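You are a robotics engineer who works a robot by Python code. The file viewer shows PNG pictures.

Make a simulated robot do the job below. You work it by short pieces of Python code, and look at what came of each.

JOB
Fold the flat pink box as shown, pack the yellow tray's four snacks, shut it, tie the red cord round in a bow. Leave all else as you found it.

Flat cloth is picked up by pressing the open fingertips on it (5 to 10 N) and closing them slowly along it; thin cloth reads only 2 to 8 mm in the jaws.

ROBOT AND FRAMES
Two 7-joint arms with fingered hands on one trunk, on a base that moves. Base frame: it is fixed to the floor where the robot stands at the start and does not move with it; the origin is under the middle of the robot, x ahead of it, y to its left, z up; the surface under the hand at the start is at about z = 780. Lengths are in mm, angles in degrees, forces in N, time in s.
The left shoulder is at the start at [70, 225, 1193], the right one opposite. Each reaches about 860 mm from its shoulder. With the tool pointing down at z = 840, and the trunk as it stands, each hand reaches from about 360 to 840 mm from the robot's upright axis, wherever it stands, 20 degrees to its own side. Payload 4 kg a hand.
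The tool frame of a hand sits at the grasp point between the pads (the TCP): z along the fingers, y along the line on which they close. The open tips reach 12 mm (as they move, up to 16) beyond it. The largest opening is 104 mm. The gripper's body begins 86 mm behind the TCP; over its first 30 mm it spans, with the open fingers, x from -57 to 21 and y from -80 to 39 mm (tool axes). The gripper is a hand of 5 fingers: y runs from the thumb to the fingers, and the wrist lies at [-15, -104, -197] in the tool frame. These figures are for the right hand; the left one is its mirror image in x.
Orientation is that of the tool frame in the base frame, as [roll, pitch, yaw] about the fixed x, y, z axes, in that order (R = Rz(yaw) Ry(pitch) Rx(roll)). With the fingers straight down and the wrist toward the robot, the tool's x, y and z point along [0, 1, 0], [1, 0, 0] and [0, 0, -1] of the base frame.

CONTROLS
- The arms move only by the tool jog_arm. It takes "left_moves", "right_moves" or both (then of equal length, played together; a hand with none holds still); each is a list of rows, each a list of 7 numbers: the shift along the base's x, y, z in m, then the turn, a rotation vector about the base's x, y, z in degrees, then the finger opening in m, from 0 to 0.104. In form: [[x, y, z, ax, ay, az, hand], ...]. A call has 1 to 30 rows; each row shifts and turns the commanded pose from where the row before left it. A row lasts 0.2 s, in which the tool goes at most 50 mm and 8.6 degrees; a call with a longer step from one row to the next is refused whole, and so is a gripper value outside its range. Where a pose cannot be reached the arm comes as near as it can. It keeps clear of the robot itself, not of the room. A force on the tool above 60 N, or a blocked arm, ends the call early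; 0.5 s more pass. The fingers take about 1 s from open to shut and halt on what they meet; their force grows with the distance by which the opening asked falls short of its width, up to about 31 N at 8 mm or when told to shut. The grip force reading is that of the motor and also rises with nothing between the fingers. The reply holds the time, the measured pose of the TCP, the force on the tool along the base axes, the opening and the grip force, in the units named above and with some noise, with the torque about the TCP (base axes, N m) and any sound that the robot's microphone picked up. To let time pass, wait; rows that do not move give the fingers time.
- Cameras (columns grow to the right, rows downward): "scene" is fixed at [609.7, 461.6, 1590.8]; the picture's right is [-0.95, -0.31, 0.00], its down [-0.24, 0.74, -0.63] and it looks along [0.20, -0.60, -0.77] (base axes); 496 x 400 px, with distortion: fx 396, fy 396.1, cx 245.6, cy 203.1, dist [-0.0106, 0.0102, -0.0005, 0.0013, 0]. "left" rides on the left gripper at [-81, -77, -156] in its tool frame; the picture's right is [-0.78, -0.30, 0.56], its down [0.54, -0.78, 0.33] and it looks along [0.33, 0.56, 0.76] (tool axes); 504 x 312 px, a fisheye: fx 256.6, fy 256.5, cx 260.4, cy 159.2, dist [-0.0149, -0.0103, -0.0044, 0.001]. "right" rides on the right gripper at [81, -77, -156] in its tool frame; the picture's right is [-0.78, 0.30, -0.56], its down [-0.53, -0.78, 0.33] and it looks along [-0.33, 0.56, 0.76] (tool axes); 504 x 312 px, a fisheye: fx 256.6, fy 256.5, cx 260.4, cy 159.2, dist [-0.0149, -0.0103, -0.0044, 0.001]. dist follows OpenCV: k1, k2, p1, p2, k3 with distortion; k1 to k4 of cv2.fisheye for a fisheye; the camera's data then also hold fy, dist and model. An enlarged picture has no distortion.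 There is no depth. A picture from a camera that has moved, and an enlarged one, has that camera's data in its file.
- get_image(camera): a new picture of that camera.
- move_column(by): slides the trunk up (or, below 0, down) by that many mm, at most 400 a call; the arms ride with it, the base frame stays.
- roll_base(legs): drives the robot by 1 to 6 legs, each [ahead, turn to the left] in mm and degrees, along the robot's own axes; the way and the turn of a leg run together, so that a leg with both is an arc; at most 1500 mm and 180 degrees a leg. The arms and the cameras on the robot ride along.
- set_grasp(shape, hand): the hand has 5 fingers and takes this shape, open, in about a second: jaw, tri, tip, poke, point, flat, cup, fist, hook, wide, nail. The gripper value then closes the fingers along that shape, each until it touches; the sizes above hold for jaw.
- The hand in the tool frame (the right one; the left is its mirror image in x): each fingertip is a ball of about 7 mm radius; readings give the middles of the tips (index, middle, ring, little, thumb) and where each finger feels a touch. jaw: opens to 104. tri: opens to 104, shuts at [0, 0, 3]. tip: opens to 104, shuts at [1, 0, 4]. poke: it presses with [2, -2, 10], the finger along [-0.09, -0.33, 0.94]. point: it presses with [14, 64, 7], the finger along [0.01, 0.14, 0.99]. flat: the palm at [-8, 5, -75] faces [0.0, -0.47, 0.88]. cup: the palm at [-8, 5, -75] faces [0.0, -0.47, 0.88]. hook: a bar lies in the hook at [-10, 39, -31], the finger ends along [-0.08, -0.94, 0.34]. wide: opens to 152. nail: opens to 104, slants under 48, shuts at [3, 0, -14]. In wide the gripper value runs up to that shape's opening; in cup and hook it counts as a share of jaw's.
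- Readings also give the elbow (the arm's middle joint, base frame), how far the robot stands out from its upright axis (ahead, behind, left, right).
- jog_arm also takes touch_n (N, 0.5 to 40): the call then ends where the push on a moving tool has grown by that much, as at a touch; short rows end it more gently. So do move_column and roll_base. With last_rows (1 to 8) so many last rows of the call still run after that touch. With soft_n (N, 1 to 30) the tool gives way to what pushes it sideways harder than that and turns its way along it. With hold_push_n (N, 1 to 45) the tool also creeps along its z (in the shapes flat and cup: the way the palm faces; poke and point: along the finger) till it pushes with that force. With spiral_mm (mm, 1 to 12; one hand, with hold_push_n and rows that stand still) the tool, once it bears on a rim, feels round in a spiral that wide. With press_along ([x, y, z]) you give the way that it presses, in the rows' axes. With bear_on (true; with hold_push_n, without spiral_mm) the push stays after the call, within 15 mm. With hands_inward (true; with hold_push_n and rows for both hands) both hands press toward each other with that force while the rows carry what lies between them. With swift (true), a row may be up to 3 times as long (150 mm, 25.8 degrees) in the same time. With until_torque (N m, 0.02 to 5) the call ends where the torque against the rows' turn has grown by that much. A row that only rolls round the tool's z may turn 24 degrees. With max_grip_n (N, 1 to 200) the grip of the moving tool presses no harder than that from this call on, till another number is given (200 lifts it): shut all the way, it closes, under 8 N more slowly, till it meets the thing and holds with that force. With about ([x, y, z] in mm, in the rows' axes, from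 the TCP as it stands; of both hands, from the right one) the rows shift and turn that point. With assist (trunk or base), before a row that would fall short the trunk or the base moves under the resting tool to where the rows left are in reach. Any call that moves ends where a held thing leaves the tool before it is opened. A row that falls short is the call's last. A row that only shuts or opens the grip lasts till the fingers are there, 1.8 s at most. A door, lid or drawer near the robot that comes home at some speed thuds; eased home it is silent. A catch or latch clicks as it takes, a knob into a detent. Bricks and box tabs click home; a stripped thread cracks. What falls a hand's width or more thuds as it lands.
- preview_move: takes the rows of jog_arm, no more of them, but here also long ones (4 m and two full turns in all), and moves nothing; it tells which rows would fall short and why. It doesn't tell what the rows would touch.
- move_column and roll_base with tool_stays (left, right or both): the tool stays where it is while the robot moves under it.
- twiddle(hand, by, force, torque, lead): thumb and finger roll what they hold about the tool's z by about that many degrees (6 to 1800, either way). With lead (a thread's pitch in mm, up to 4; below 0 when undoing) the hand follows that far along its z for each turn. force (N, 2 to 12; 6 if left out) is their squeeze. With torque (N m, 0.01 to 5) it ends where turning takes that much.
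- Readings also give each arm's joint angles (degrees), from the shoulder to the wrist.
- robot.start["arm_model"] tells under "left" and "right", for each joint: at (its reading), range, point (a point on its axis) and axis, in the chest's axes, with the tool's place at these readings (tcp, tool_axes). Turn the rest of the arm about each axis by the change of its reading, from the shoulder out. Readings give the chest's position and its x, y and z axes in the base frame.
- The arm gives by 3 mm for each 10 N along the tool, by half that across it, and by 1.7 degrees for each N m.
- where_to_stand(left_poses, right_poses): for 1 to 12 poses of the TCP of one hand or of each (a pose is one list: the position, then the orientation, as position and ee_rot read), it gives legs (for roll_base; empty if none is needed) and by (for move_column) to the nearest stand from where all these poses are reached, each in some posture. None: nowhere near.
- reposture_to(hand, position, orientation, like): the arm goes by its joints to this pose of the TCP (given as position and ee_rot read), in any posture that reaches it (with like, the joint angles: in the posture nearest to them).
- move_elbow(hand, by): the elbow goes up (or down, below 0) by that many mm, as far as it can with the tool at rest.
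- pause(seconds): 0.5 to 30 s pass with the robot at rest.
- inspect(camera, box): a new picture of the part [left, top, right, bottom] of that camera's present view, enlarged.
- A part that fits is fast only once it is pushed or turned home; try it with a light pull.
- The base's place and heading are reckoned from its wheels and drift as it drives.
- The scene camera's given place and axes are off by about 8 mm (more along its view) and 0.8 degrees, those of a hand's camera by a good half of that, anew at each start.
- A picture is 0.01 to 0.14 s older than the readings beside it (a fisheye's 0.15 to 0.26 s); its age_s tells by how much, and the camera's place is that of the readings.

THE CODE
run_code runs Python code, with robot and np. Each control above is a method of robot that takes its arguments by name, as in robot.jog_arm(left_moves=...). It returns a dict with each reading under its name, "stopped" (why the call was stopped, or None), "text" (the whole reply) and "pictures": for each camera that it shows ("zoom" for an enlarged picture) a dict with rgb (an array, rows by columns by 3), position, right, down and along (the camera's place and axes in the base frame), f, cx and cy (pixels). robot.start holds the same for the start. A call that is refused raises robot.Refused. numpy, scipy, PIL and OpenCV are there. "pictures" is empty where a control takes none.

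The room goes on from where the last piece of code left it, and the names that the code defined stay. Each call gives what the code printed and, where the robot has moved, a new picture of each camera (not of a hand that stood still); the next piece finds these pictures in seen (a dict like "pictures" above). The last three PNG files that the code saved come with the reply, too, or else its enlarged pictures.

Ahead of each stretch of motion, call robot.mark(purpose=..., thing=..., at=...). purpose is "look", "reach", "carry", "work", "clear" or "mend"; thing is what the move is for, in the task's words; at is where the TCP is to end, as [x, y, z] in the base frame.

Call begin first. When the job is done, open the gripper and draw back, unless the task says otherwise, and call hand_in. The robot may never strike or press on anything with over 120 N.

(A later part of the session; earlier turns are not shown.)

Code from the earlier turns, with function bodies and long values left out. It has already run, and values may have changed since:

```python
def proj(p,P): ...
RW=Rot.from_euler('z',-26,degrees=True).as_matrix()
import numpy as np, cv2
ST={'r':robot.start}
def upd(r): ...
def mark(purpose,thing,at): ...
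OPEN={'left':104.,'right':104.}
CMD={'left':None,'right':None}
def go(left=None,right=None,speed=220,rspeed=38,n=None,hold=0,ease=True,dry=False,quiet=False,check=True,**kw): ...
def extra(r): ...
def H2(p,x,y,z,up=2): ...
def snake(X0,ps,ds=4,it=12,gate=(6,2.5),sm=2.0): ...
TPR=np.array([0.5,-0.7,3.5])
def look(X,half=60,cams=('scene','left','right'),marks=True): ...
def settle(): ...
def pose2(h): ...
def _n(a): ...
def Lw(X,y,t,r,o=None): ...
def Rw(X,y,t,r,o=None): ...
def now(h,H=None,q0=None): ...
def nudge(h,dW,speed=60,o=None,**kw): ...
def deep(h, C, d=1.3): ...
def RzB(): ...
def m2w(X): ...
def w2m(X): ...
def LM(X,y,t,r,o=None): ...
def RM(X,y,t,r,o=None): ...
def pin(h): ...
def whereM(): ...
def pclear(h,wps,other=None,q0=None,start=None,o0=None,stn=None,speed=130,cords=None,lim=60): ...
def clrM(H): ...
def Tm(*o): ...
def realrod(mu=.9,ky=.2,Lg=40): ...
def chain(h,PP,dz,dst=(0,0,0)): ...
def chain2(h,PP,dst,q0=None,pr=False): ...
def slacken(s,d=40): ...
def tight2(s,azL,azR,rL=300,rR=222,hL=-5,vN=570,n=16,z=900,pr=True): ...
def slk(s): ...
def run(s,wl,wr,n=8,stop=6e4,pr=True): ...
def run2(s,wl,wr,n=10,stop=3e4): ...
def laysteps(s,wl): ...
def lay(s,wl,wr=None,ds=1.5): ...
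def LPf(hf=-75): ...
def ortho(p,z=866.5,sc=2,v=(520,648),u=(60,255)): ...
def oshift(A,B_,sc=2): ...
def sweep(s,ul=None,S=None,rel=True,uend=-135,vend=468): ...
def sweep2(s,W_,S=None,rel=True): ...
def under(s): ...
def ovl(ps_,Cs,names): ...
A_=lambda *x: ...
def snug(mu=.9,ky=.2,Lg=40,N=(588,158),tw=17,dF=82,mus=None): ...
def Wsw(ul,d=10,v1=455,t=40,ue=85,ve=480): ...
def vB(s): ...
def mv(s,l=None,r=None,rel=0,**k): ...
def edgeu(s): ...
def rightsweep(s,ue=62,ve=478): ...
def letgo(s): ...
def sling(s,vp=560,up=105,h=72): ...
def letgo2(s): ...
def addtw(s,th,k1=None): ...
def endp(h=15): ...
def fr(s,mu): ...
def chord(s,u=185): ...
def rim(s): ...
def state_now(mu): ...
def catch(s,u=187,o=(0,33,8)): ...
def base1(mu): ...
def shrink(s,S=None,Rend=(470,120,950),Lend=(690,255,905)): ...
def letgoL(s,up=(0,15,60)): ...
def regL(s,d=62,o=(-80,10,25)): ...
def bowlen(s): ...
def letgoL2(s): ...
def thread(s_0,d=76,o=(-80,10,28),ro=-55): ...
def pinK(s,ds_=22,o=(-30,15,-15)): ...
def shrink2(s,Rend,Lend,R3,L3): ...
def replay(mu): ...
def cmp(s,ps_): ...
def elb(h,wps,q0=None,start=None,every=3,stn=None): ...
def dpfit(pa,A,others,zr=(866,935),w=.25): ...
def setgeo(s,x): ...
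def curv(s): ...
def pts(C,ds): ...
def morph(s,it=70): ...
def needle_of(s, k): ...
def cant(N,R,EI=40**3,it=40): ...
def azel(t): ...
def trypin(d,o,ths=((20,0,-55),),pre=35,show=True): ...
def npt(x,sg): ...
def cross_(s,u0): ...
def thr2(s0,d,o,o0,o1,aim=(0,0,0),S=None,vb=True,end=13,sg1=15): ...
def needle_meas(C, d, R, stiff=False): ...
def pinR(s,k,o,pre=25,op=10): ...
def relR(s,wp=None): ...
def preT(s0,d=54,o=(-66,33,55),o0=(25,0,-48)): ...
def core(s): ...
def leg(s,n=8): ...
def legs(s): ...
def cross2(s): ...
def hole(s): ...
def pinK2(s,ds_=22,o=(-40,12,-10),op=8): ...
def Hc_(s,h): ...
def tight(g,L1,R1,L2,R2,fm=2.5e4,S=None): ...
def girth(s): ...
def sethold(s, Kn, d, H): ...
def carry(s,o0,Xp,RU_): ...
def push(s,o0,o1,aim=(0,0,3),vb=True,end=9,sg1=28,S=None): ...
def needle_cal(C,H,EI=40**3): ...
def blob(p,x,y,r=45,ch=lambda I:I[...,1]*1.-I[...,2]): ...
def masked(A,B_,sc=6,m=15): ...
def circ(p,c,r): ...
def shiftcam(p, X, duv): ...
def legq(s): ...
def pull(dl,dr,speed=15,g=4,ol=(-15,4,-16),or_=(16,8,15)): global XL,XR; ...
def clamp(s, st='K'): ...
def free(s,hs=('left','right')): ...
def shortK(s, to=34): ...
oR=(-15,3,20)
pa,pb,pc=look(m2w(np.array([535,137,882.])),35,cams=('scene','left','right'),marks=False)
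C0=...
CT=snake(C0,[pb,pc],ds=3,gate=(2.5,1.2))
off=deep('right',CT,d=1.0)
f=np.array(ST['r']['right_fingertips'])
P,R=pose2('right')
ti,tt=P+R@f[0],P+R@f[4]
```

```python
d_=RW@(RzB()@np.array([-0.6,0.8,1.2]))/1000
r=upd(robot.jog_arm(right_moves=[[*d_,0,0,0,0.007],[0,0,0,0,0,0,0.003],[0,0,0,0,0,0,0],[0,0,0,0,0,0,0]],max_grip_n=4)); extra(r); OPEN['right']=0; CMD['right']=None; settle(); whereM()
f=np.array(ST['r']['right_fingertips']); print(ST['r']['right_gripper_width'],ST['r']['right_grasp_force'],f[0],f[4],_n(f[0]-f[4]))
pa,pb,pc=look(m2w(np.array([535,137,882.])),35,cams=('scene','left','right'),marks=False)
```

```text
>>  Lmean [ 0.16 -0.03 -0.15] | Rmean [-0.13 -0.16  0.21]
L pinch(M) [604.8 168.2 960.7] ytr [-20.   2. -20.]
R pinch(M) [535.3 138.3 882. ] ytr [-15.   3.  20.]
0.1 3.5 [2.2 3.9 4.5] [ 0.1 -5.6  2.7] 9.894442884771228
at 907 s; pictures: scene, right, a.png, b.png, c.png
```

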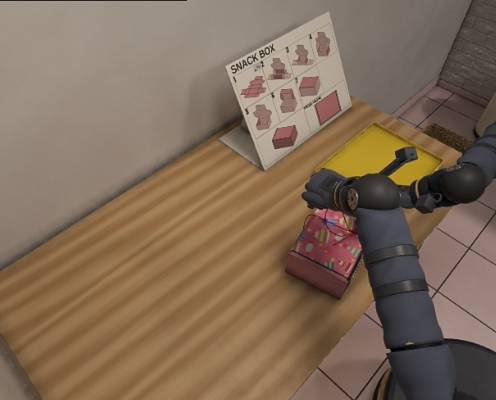

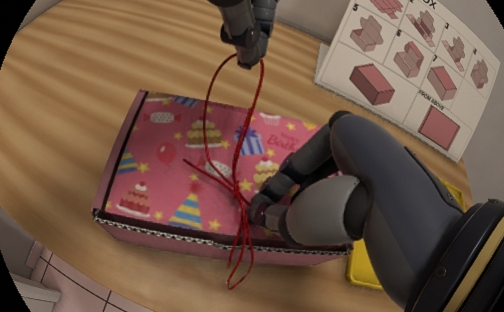

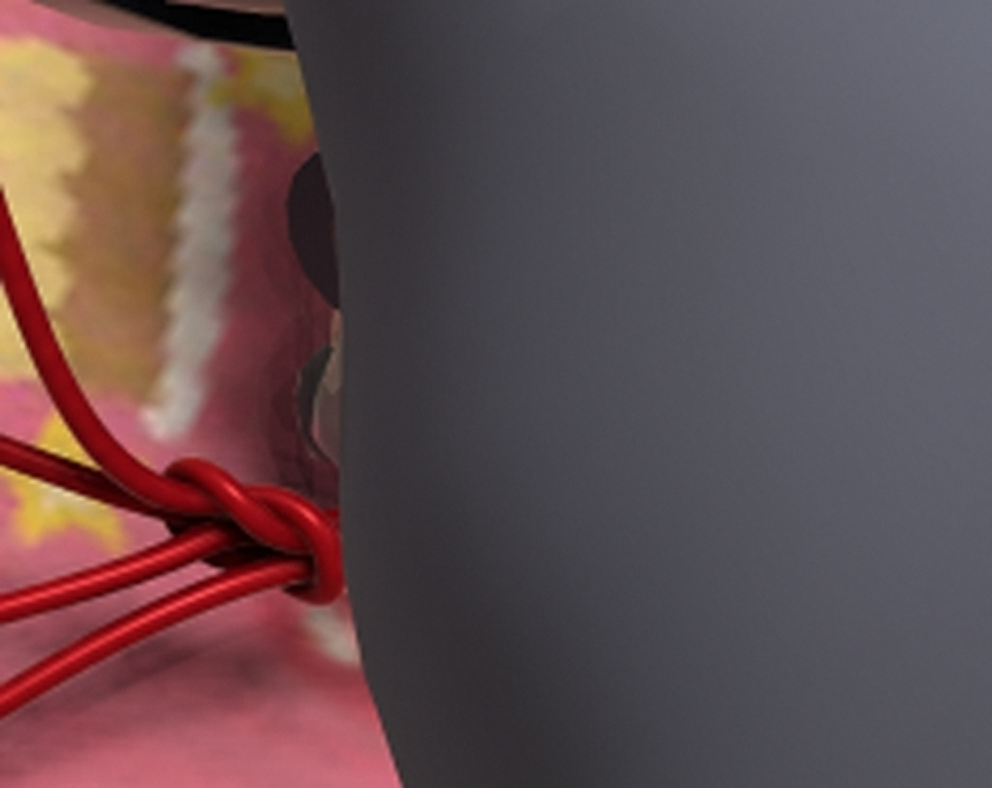

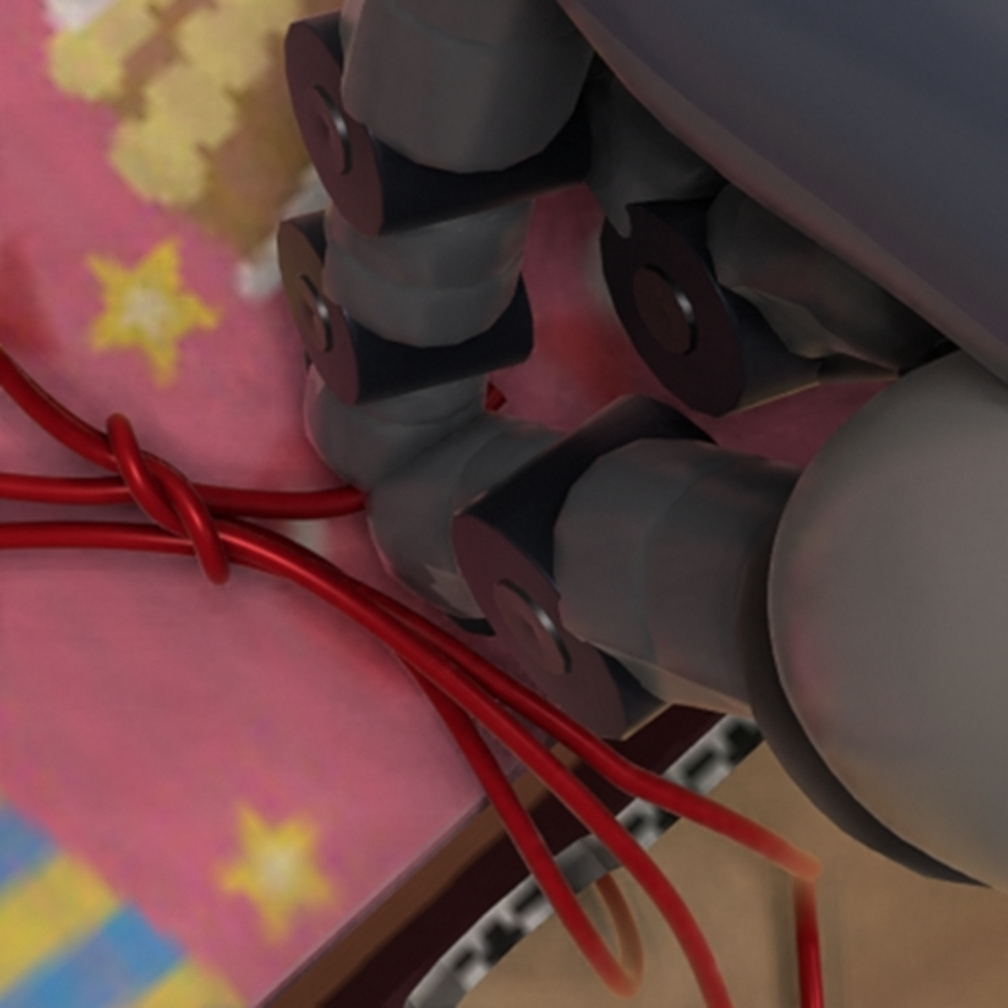

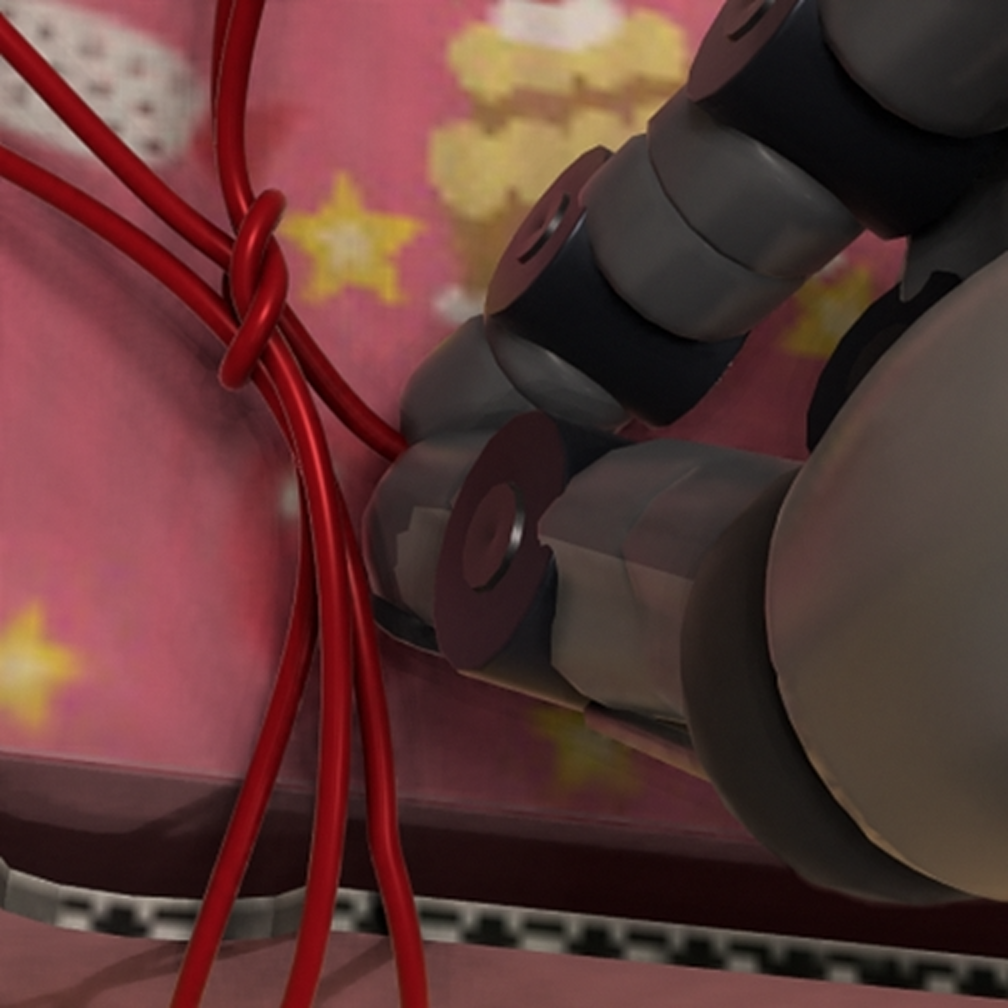

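```python
XR=np.array([535.3,138.3,882.])+np.array([-9.5,-12.5,2])
mark('work','red cord, short tail',RM(XR,*oR)[0])
go(None,[RM(XR,*oR)],speed=15,rspeed=10,max_grip_n=4,quiet=True); r=upd(robot.pause(seconds=0.6)); extra(r); whereM()
pa,pb,pc=look(m2w(np.array([540,142,885.])),45,marks=False)
```

```text
>>  Lmean [ 0.04 -0.18  0.17] | Rmean [-0.2   0.04 -0.17]
L pinch(M) [604.8 168.1 960.7] ytr [-20.   2. -20.]
R pinch(M) [525.4 126.5 883.9] ytr [-15.   3.  20.]
at 909 s; pictures: scene, right, a.png, b.png, c.png
```

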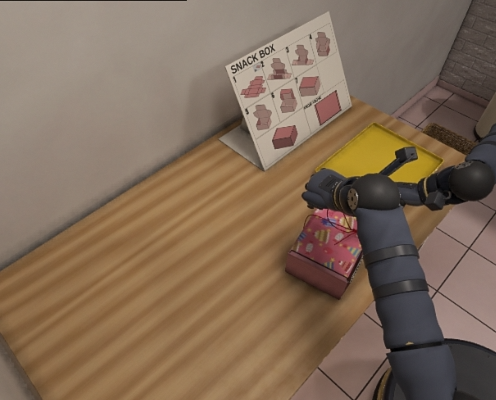

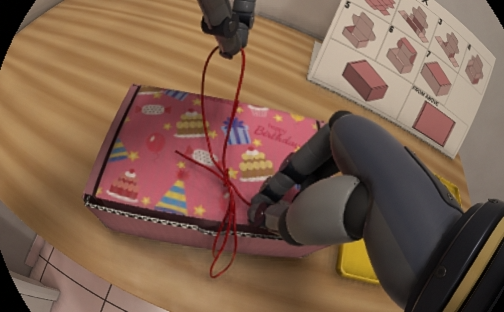

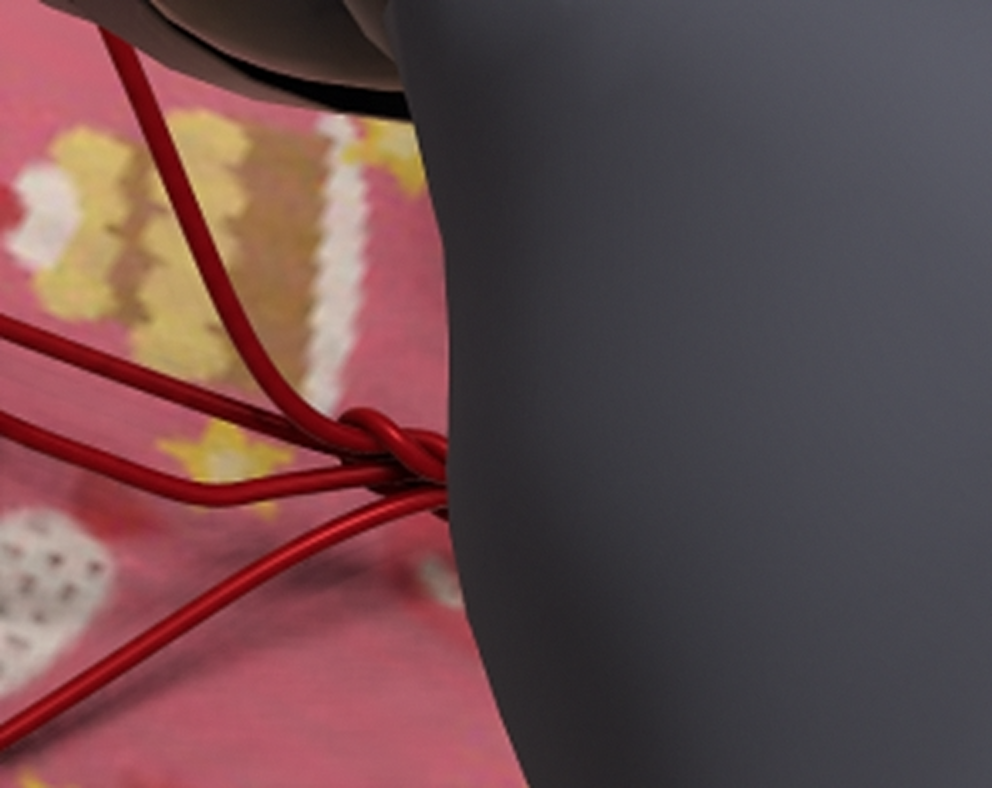

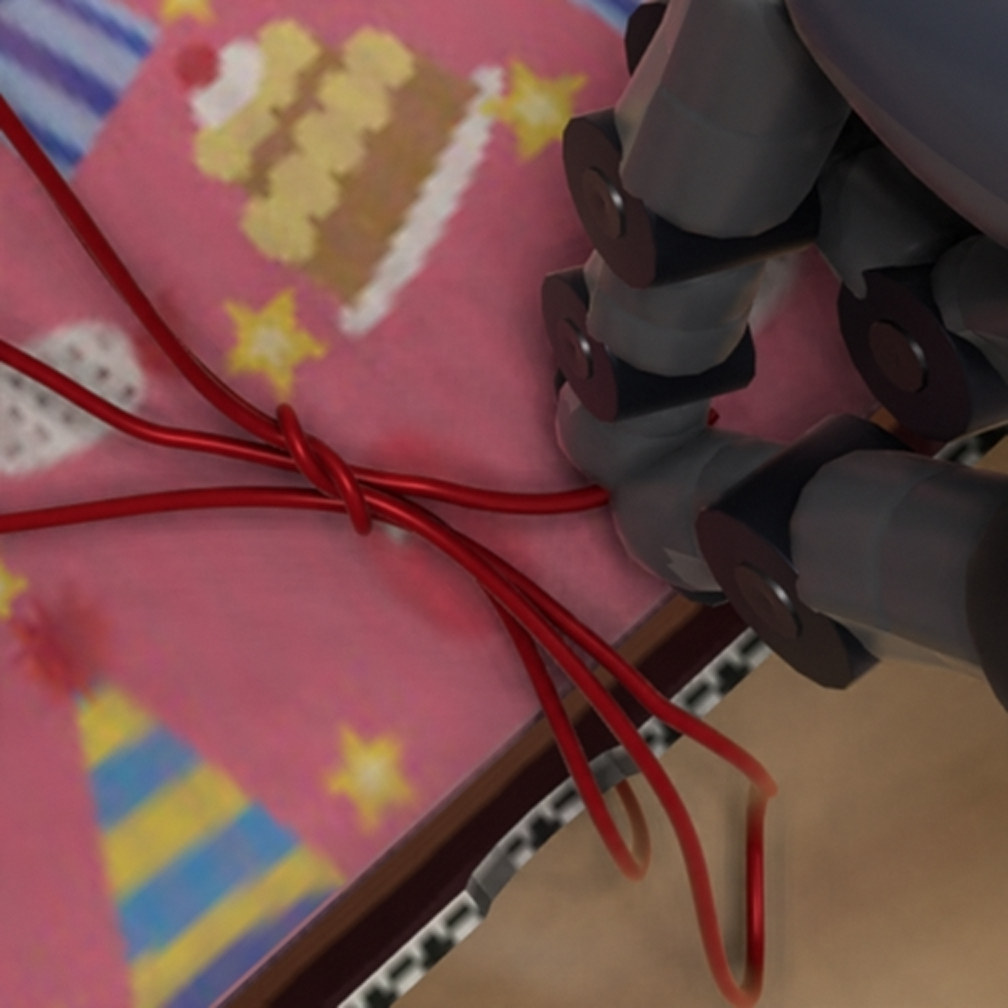

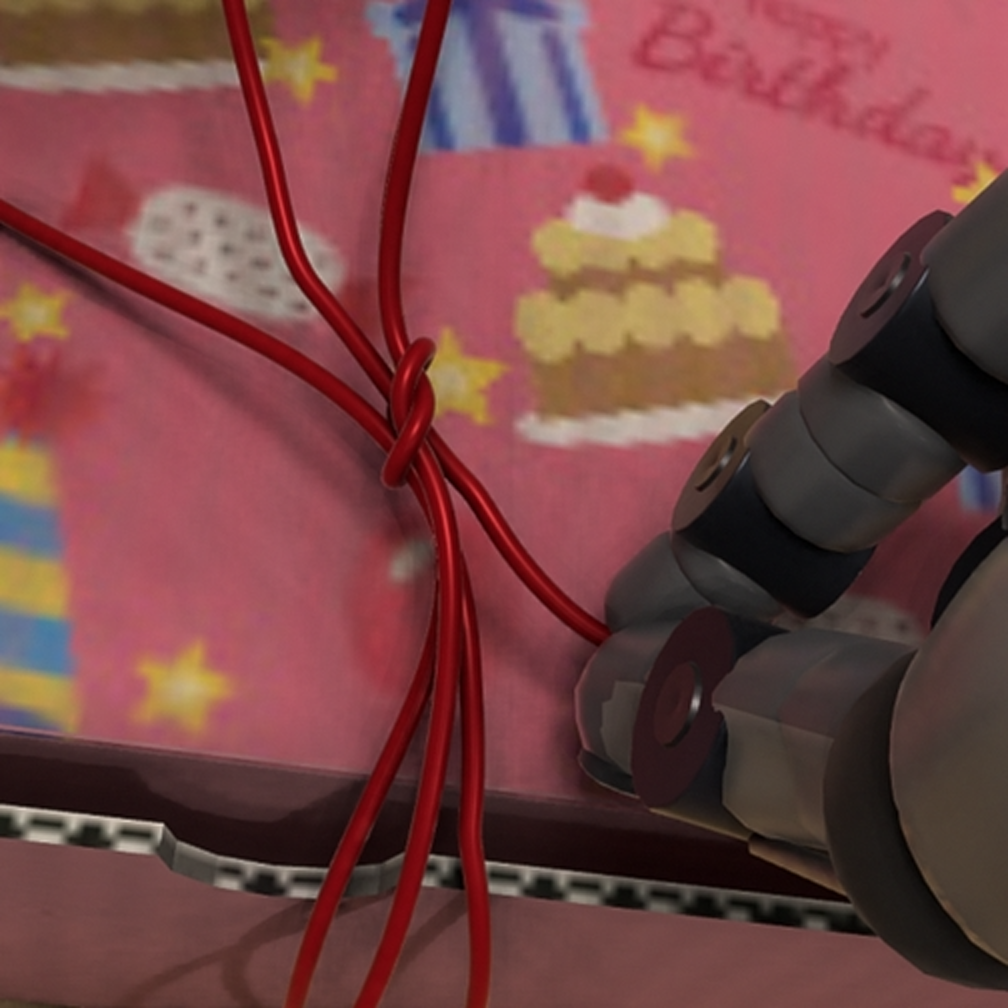

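```python
XR=np.array([513.,105.5,885.]); XL=np.array([606.,172,927.])
print(pclear('left',[LM(XL,-20,2,-20)],other=now('right')),clrM({'left':Lw(XL,-20,2,-20,0),'right':Rw(XR,*oR,0)}))
mark('work','red cord, short tail',RM(XR,*oR)[0])
go([LM(XL,-20,2,-20)],[RM(XR,*oR)],speed=22,rspeed=10,max_grip_n=4,quiet=True); r=upd(robot.pause(seconds=0.6)); extra(r); whereM()
pa,pb,pc=look(m2w(np.array([545,145,885.])),60,marks=False)
```

```text
({'box': (54, 'thumb'), 'other': (39, 'cam/cam')}, array([ 49.,  26., -55.,  92.,  48., -59.,  37.]), array([ 234.,  445., 1053.])) {'lbox': (53.8, 'thumb'), 'ltable': (139.8, 'thumb'), 'ltray': (221.2, 'index'), 'rbox': (12.2, 'thumb'), 'rtable': (97.6, 'thumb'), 'rtray': (117.9, 'little'), 'ff': (91.2, 'thumb/index'), 'hh': (53.2, 'cam/cam')}
  >>  Lmean [-0.04 -0.08  0.19] | Rmean [-0.11  0.34 -0.08]
L pinch(M) [603.6 171.8 927.2] ytr [-20.   2. -20.]
R pinch(M) [512.2 106.5 885.4] ytr [-15.   3.  20.]
at 912 s; pictures: scene, right, left, a.png, b.png, c.png
```

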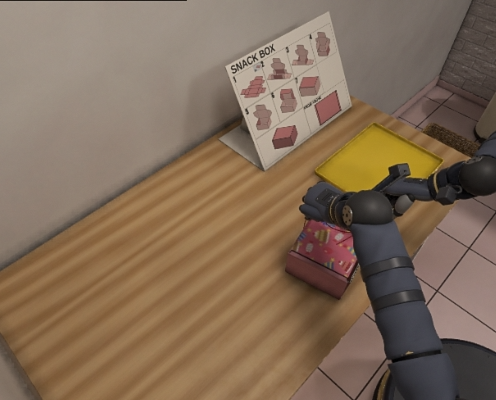

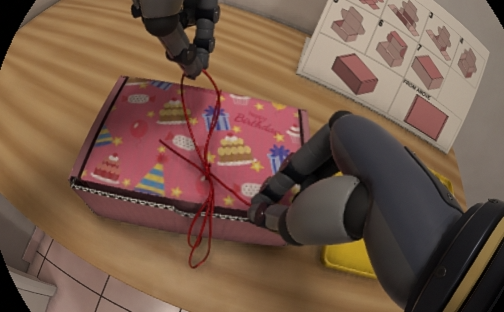

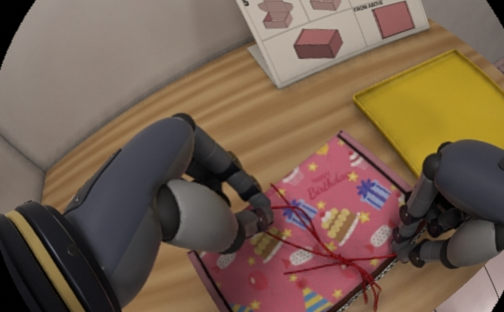

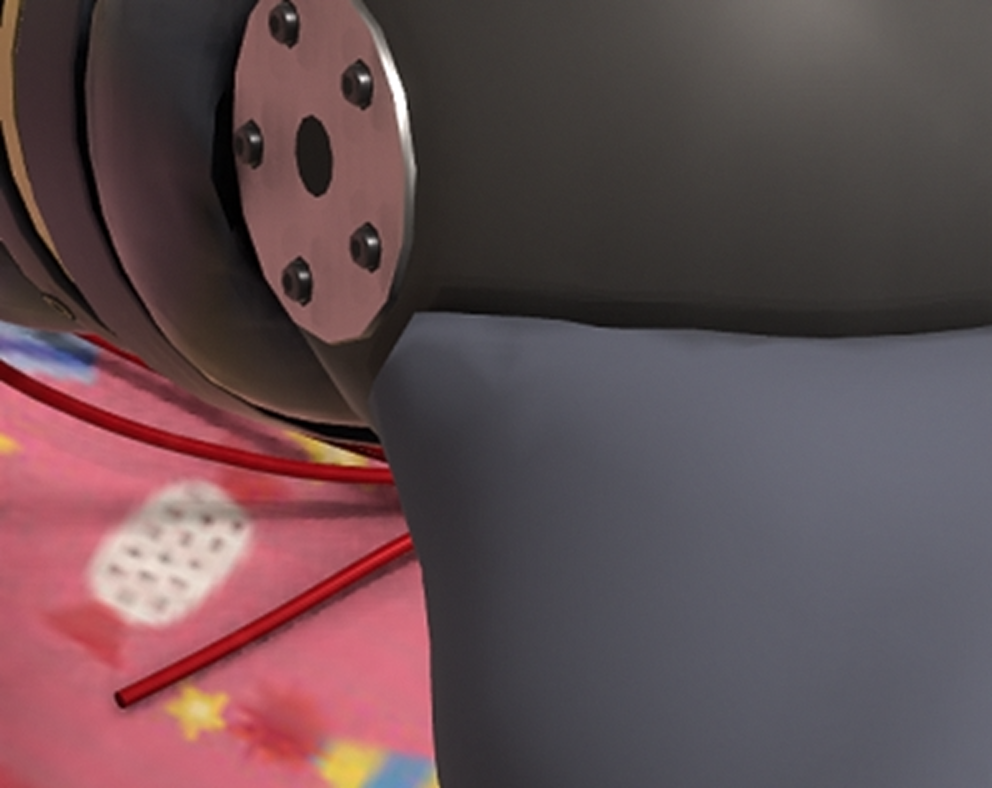

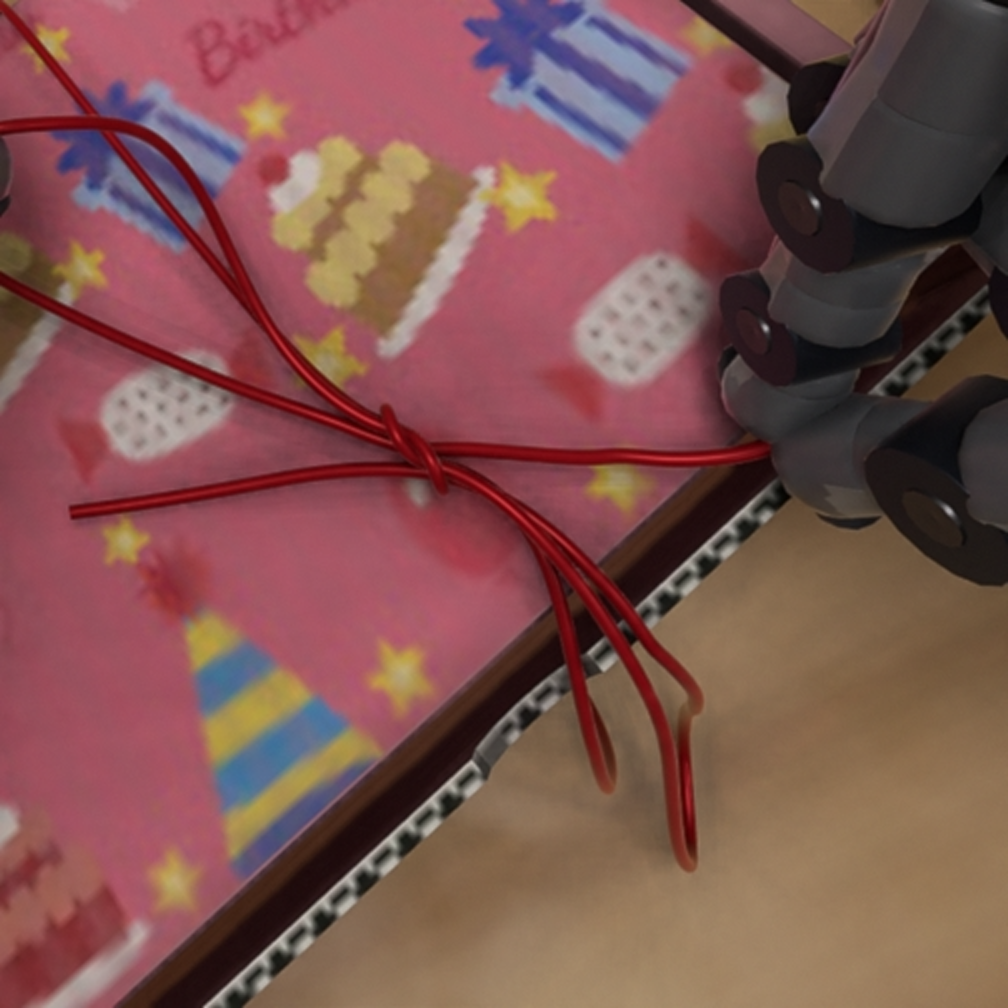

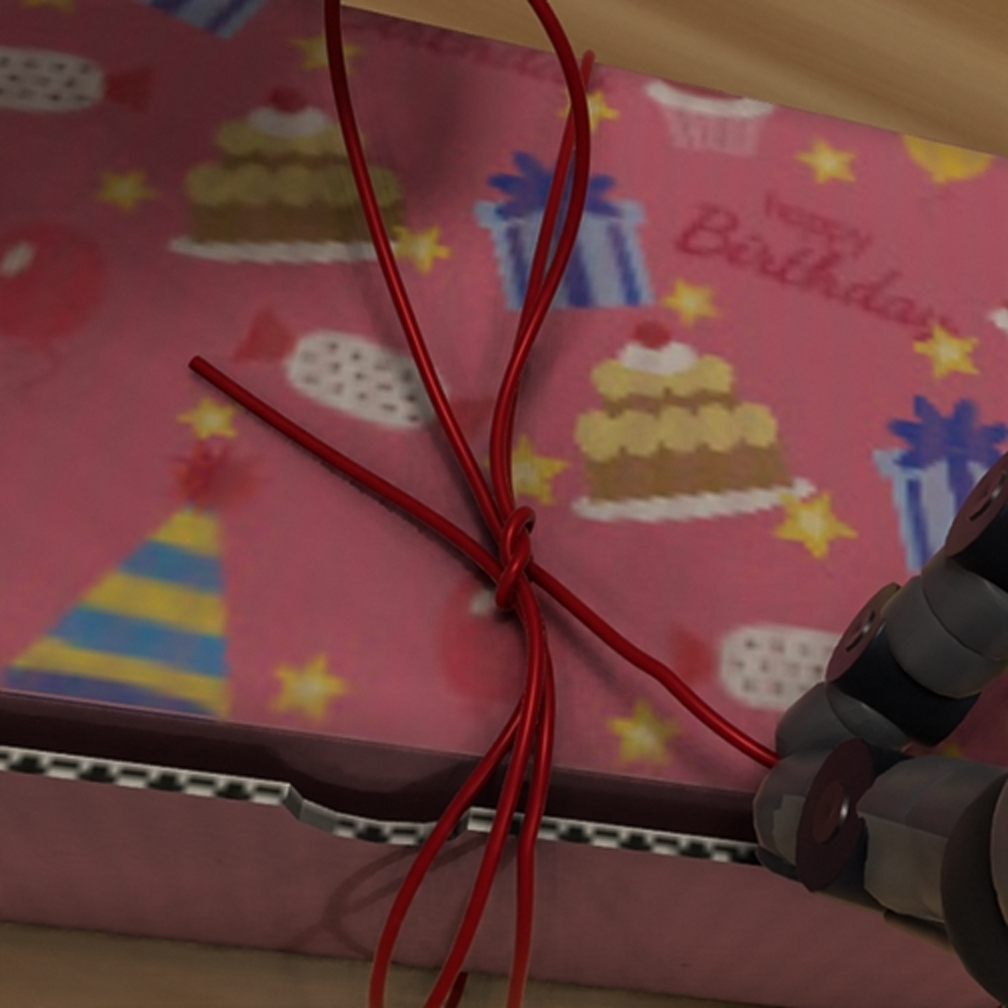

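```python
K0=Tm((pb,415,447),(pc,515,555)); T1=Tm((pb,70,512),(pc,192,360))
print('F tail',_n(T1-K0),'K tail to pinch',_n(m2w(pin('right'))-K0))
pa,pb,pc=look(m2w(np.array([510,142,835.])),65,marks=False)
```

```text
[541. 147. 878.] [0.6 0.6]
[567. 194. 871.] [0.3 0.3]
F tail 54.21386809125366 K tail to pinch 50.47082237181106
at 912 s; pictures: a.png, b.png, c.png
```

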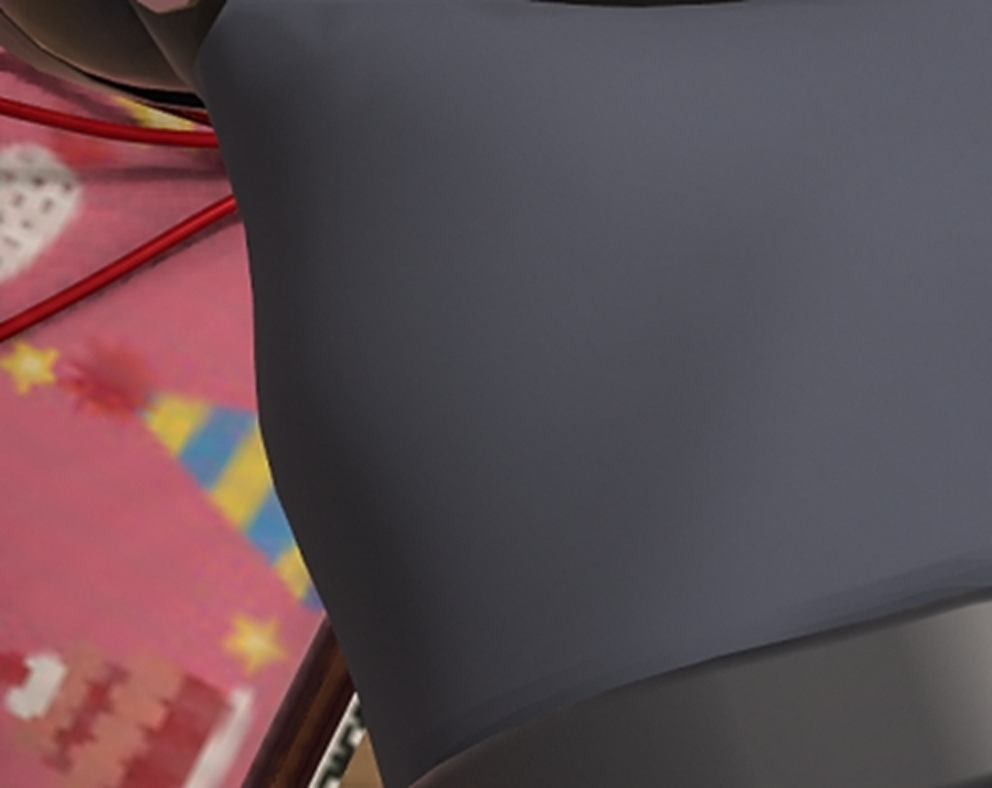

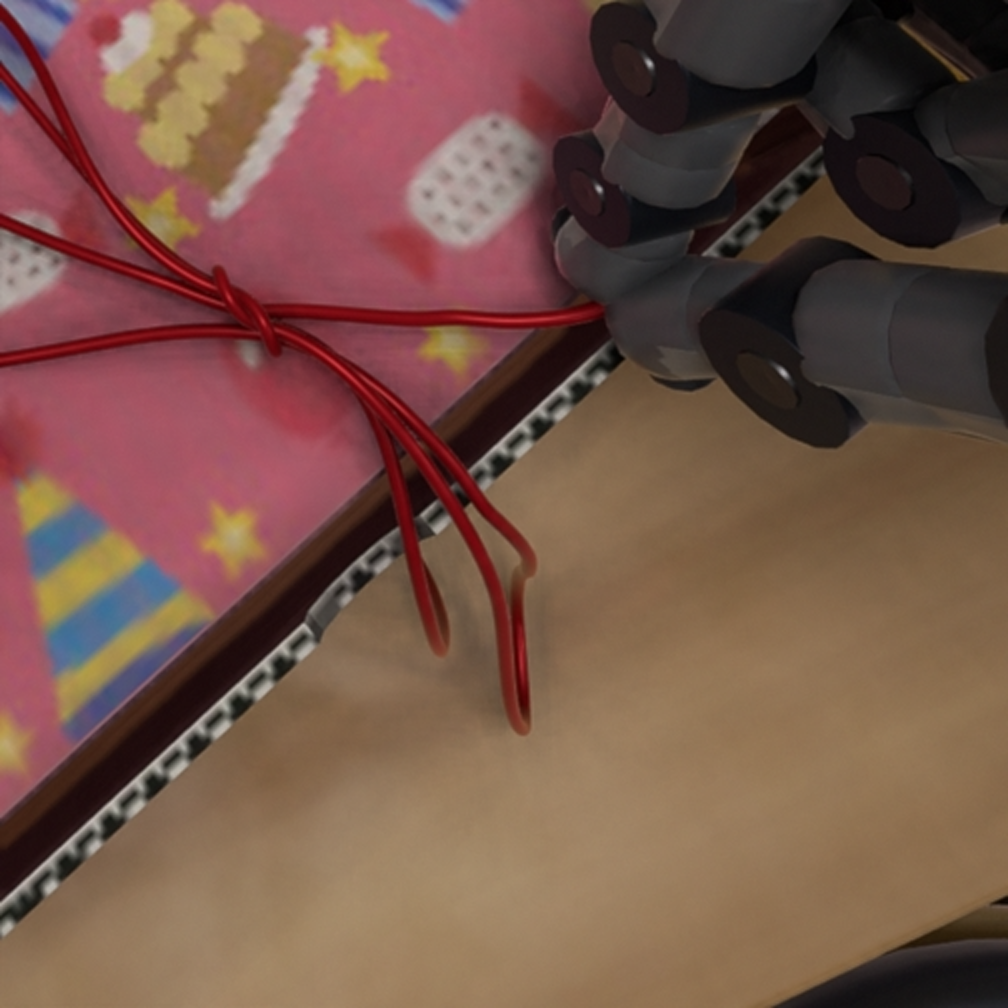

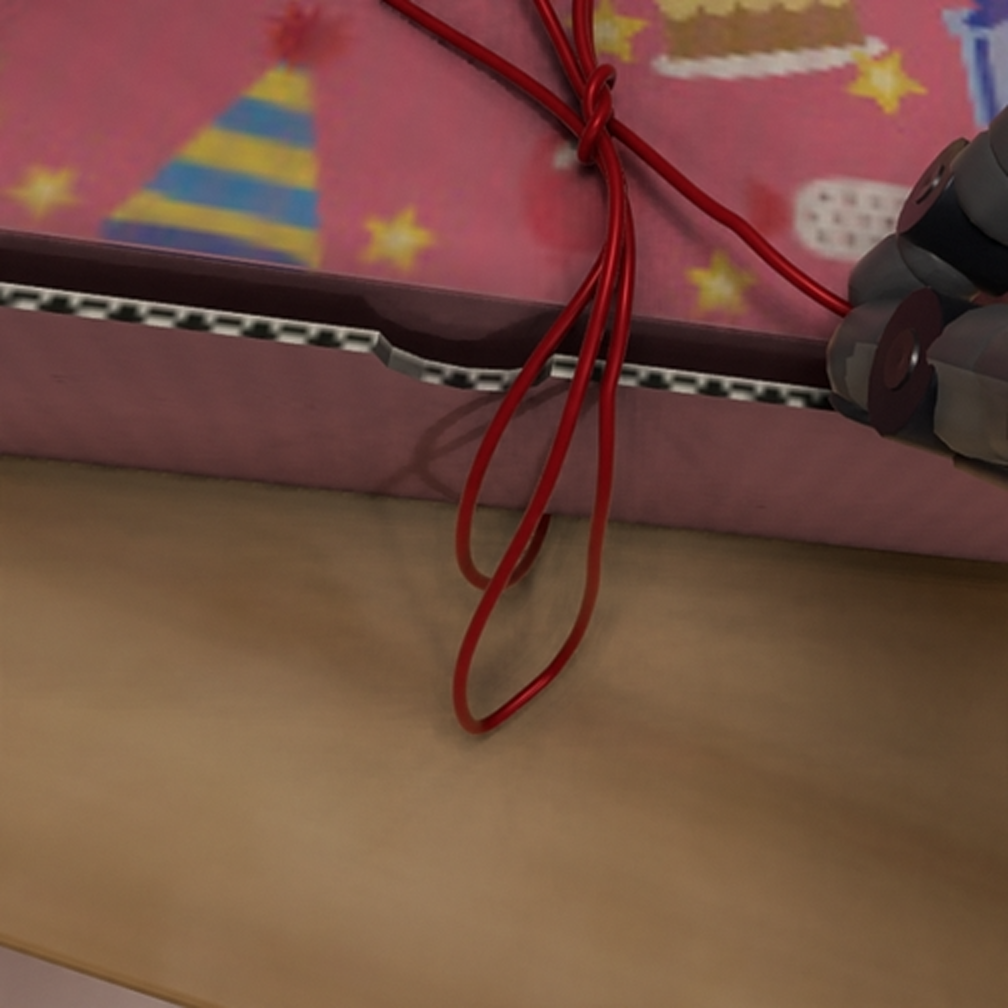

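```python
BANDF=dpfit(pc,[(600,160),(612,200),(607,255),(580,303),(545,350),(505,410),(475,470),(462,530),(470,572),(495,586),(525,565),(542,535),(546,515)],[(pb,[(282,335),(330,358),(365,395),(385,440),(400,500),(415,570),(432,635),(442,654),(447,635),(440,600),(428,570)])],zr=(778,890))
BANDF=snake(BANDF,[pb,pc],ds=5,gate=(3,1.5)); Bm=w2m(BANDF); print(Bm[::2].round(1).tolist(),Bm[-1].round(1))
print(w2m(H2(pc,546,513,781.3)), w2m(H2(pc,300,490,780)),w2m(H2(pc,900,550,780)))
FB=dpfit(pc,[(600,158),(613,200),(613,250),(598,320),(578,390),(555,465),(525,530),(490,600),(465,660),(460,705),(475,731)],[(pb,[(282,330),(330,358),(375,405),(420,460),(460,520),(490,575),(504,630),(508,690),(518,730)])],zr=(780,890))
FB=snake(FB,[pb,pc],ds=5,gate=(3,1.5)); print(w2m(FB)[::2].round(1).tolist())
FA=dpfit(pc,[(605,158),(622,200),(628,260),(622,330),(609,385),(606,460),(598,540),(590,600),(570,650),(540,683),(500,718),(478,731)],[(pb,[(282,330),(335,358),(385,400),(440,455),(475,497),(515,535),(533,565),(520,580),(518,620),(522,680),(525,728)])],zr=(780,890))
FA=snake(FA,[pb,pc],ds=5,gate=(3,1.5)); print(w2m(FA)[::2].round(1).tolist())
ovl([pb,pc],[FA,FB,BANDF],['b.png','c.png'])
```

```text
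len 113 seen [23 22] of 23 rms [0.2  0.21]
[[534.8, 141.5, 865.1], [525.8, 141.9, 870.1], [517.9, 144.4, 871.6], [511.1, 148.1, 869.6], [505.2, 151.6, 864.7], [500.2, 153.9, 857.2], [496.4, 155.0, 847.9], [494.1, 154.8, 837.4], [493.4, 153.7, 826.3], [494.4, 151.6, 815.0], [497.2, 148.6, 803.8], [502.0, 144.6, 792.8]] [502.  144.6 792.8]
[515.01947811 141.84579815 781.3       ] [514.98087111 183.57145654 780.        ] [515.3181658   75.93085629 780.        ]
len 112 seen [23 23] of 23 rms [0.29 0.23]
[[537.4, 145.0, 873.5], [527.2, 142.7, 876.6], [517.7, 142.2, 876.4], [509.3, 142.9, 873.2], [502.0, 144.1, 867.3], [496.0, 145.8, 859.3], [491.1, 148.0, 849.9], [486.7, 150.0, 839.9], [482.8, 151.3, 829.9], [479.7, 151.7, 820.0], [477.9, 151.0, 810.2], [477.5, 149.6, 800.6]]
len 123 seen [25 25] of 25 rms [0.42 0.41]
[[538.0, 144.7, 871.7], [527.8, 141.4, 873.0], [518.1, 139.9, 871.5], [509.4, 139.2, 867.5], [502.4, 138.5, 861.1], [497.6, 137.6, 852.6], [495.0, 136.9, 842.5], [493.8, 136.1, 831.5], [492.8, 135.3, 820.5], [491.4, 135.1, 810.0], [489.0, 136.2, 800.6], [485.1, 139.2, 792.5], [479.7, 144.5, 785.7]]
at 912 s; pictures: b.png, c.png
```

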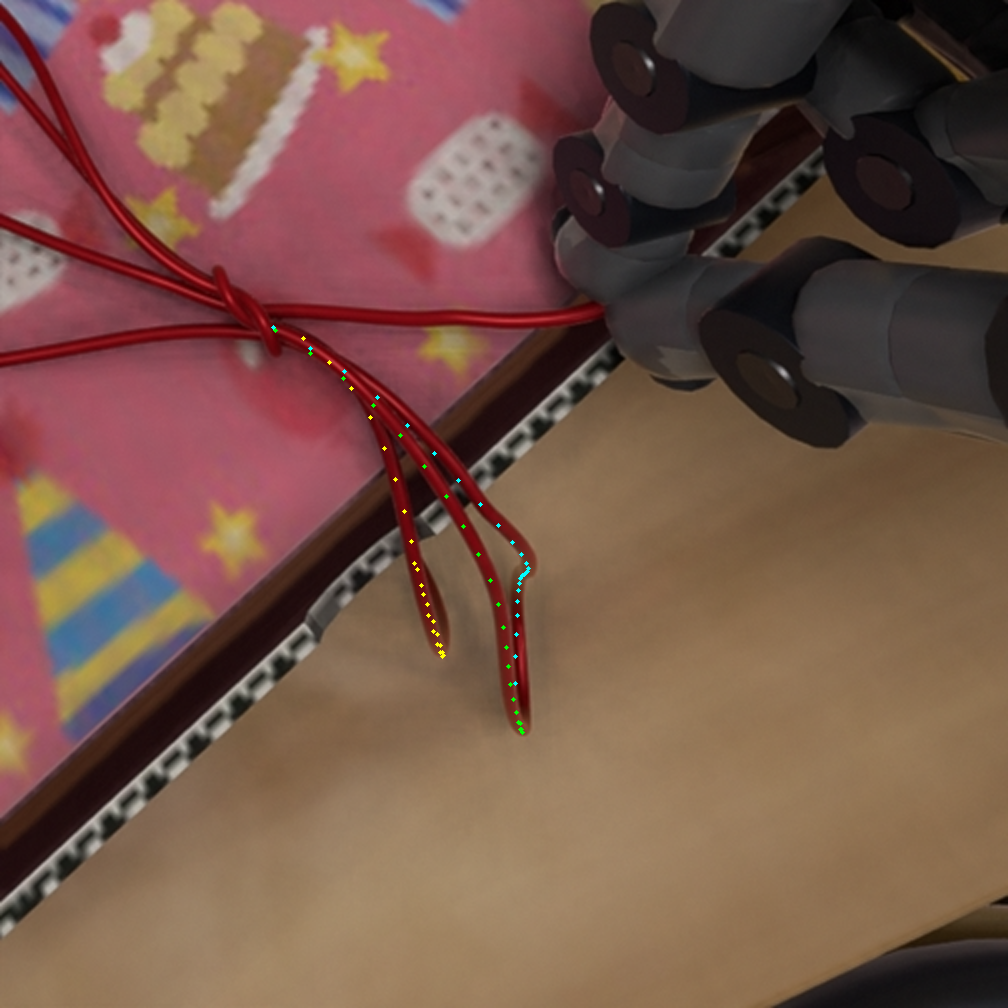

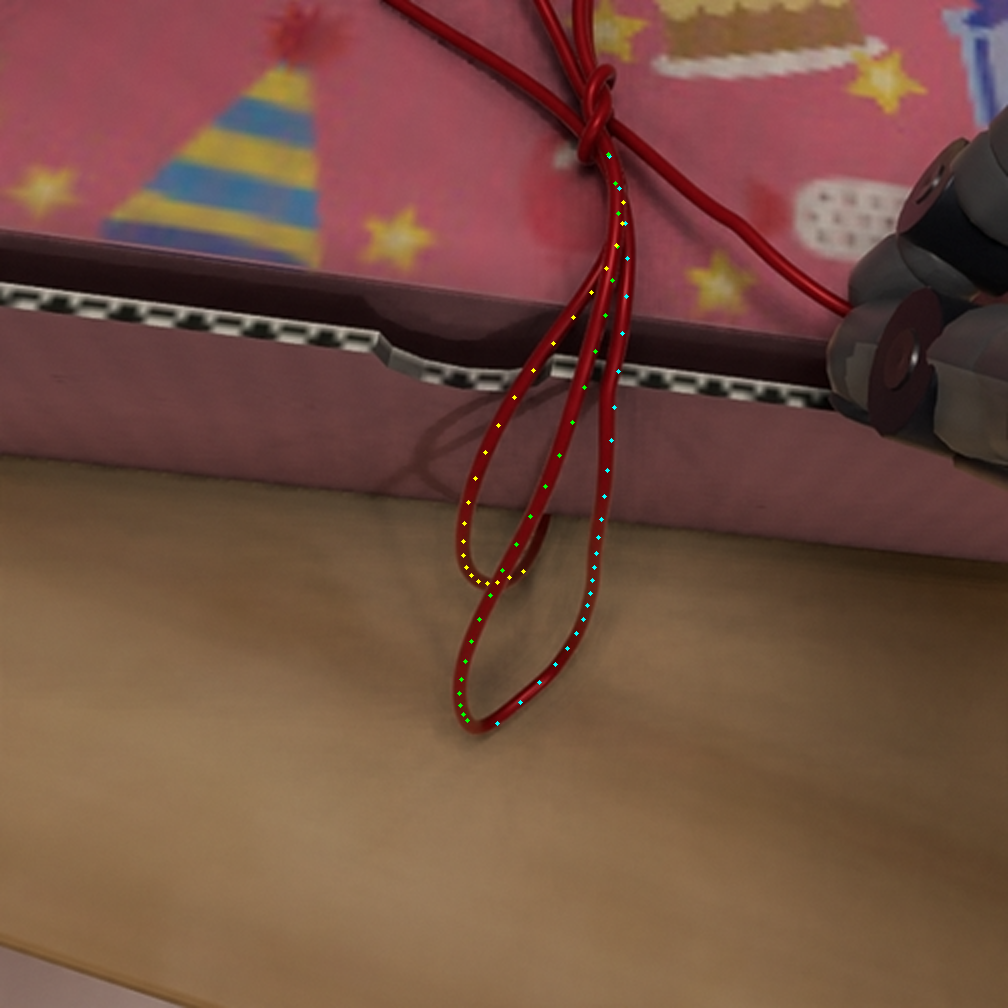

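```python
XL=np.array([609.,174,882.]); XR=np.array([524.,97.,882.])
print(pclear('left',[LM(XL,-20,2,-20)],other=now('right')),clrM({'left':Lw(XL,-20,2,-20,12),'right':Rw(XR,*oR,12)}))
mark('carry','red cord, back loop and tail',LM(XL,-20,2,-20)[0])
go([LM([607,173,903],-20,2,-20),LM(XL,-20,2,-20)],[RM([518,101,884],*oR),RM(XR,*oR)],speed=40,rspeed=10,max_grip_n=4,quiet=True); r=upd(robot.pause(seconds=0.5)); extra(r); whereM()
pa,pb,pc=look(m2w(np.array([565,145,875.])),75,marks=False)
```

```text
({'box': (9, 'thumb'), 'other': (47, 'cam/cam')}, array([ 46.,  25., -56.,  87.,  47., -54.,  35.]), array([ 226.,  437., 1038.])) {'lbox': (8.6, 'thumb'), 'ltable': (94.6, 'thumb'), 'ltray': (200.9, 'index'), 'rbox': (8.3, 'thumb'), 'rtable': (94.3, 'thumb'), 'rtray': (113.2, 'little'), 'ff': (82.1, 'stalk/stalk'), 'hh': (40.0, 'cam/cam')}
  >>  Lmean [0.17 0.08 0.13] | Rmean [-0.19  0.28  0.07]
L pinch(M) [610.  174.1 881.6] ytr [-20.   2. -20.]
R pinch(M) [523.3  96.9 882.9] ytr [-15.   3.  20.]
at 914 s; pictures: scene, right, left, a.png, b.png, c.png
```

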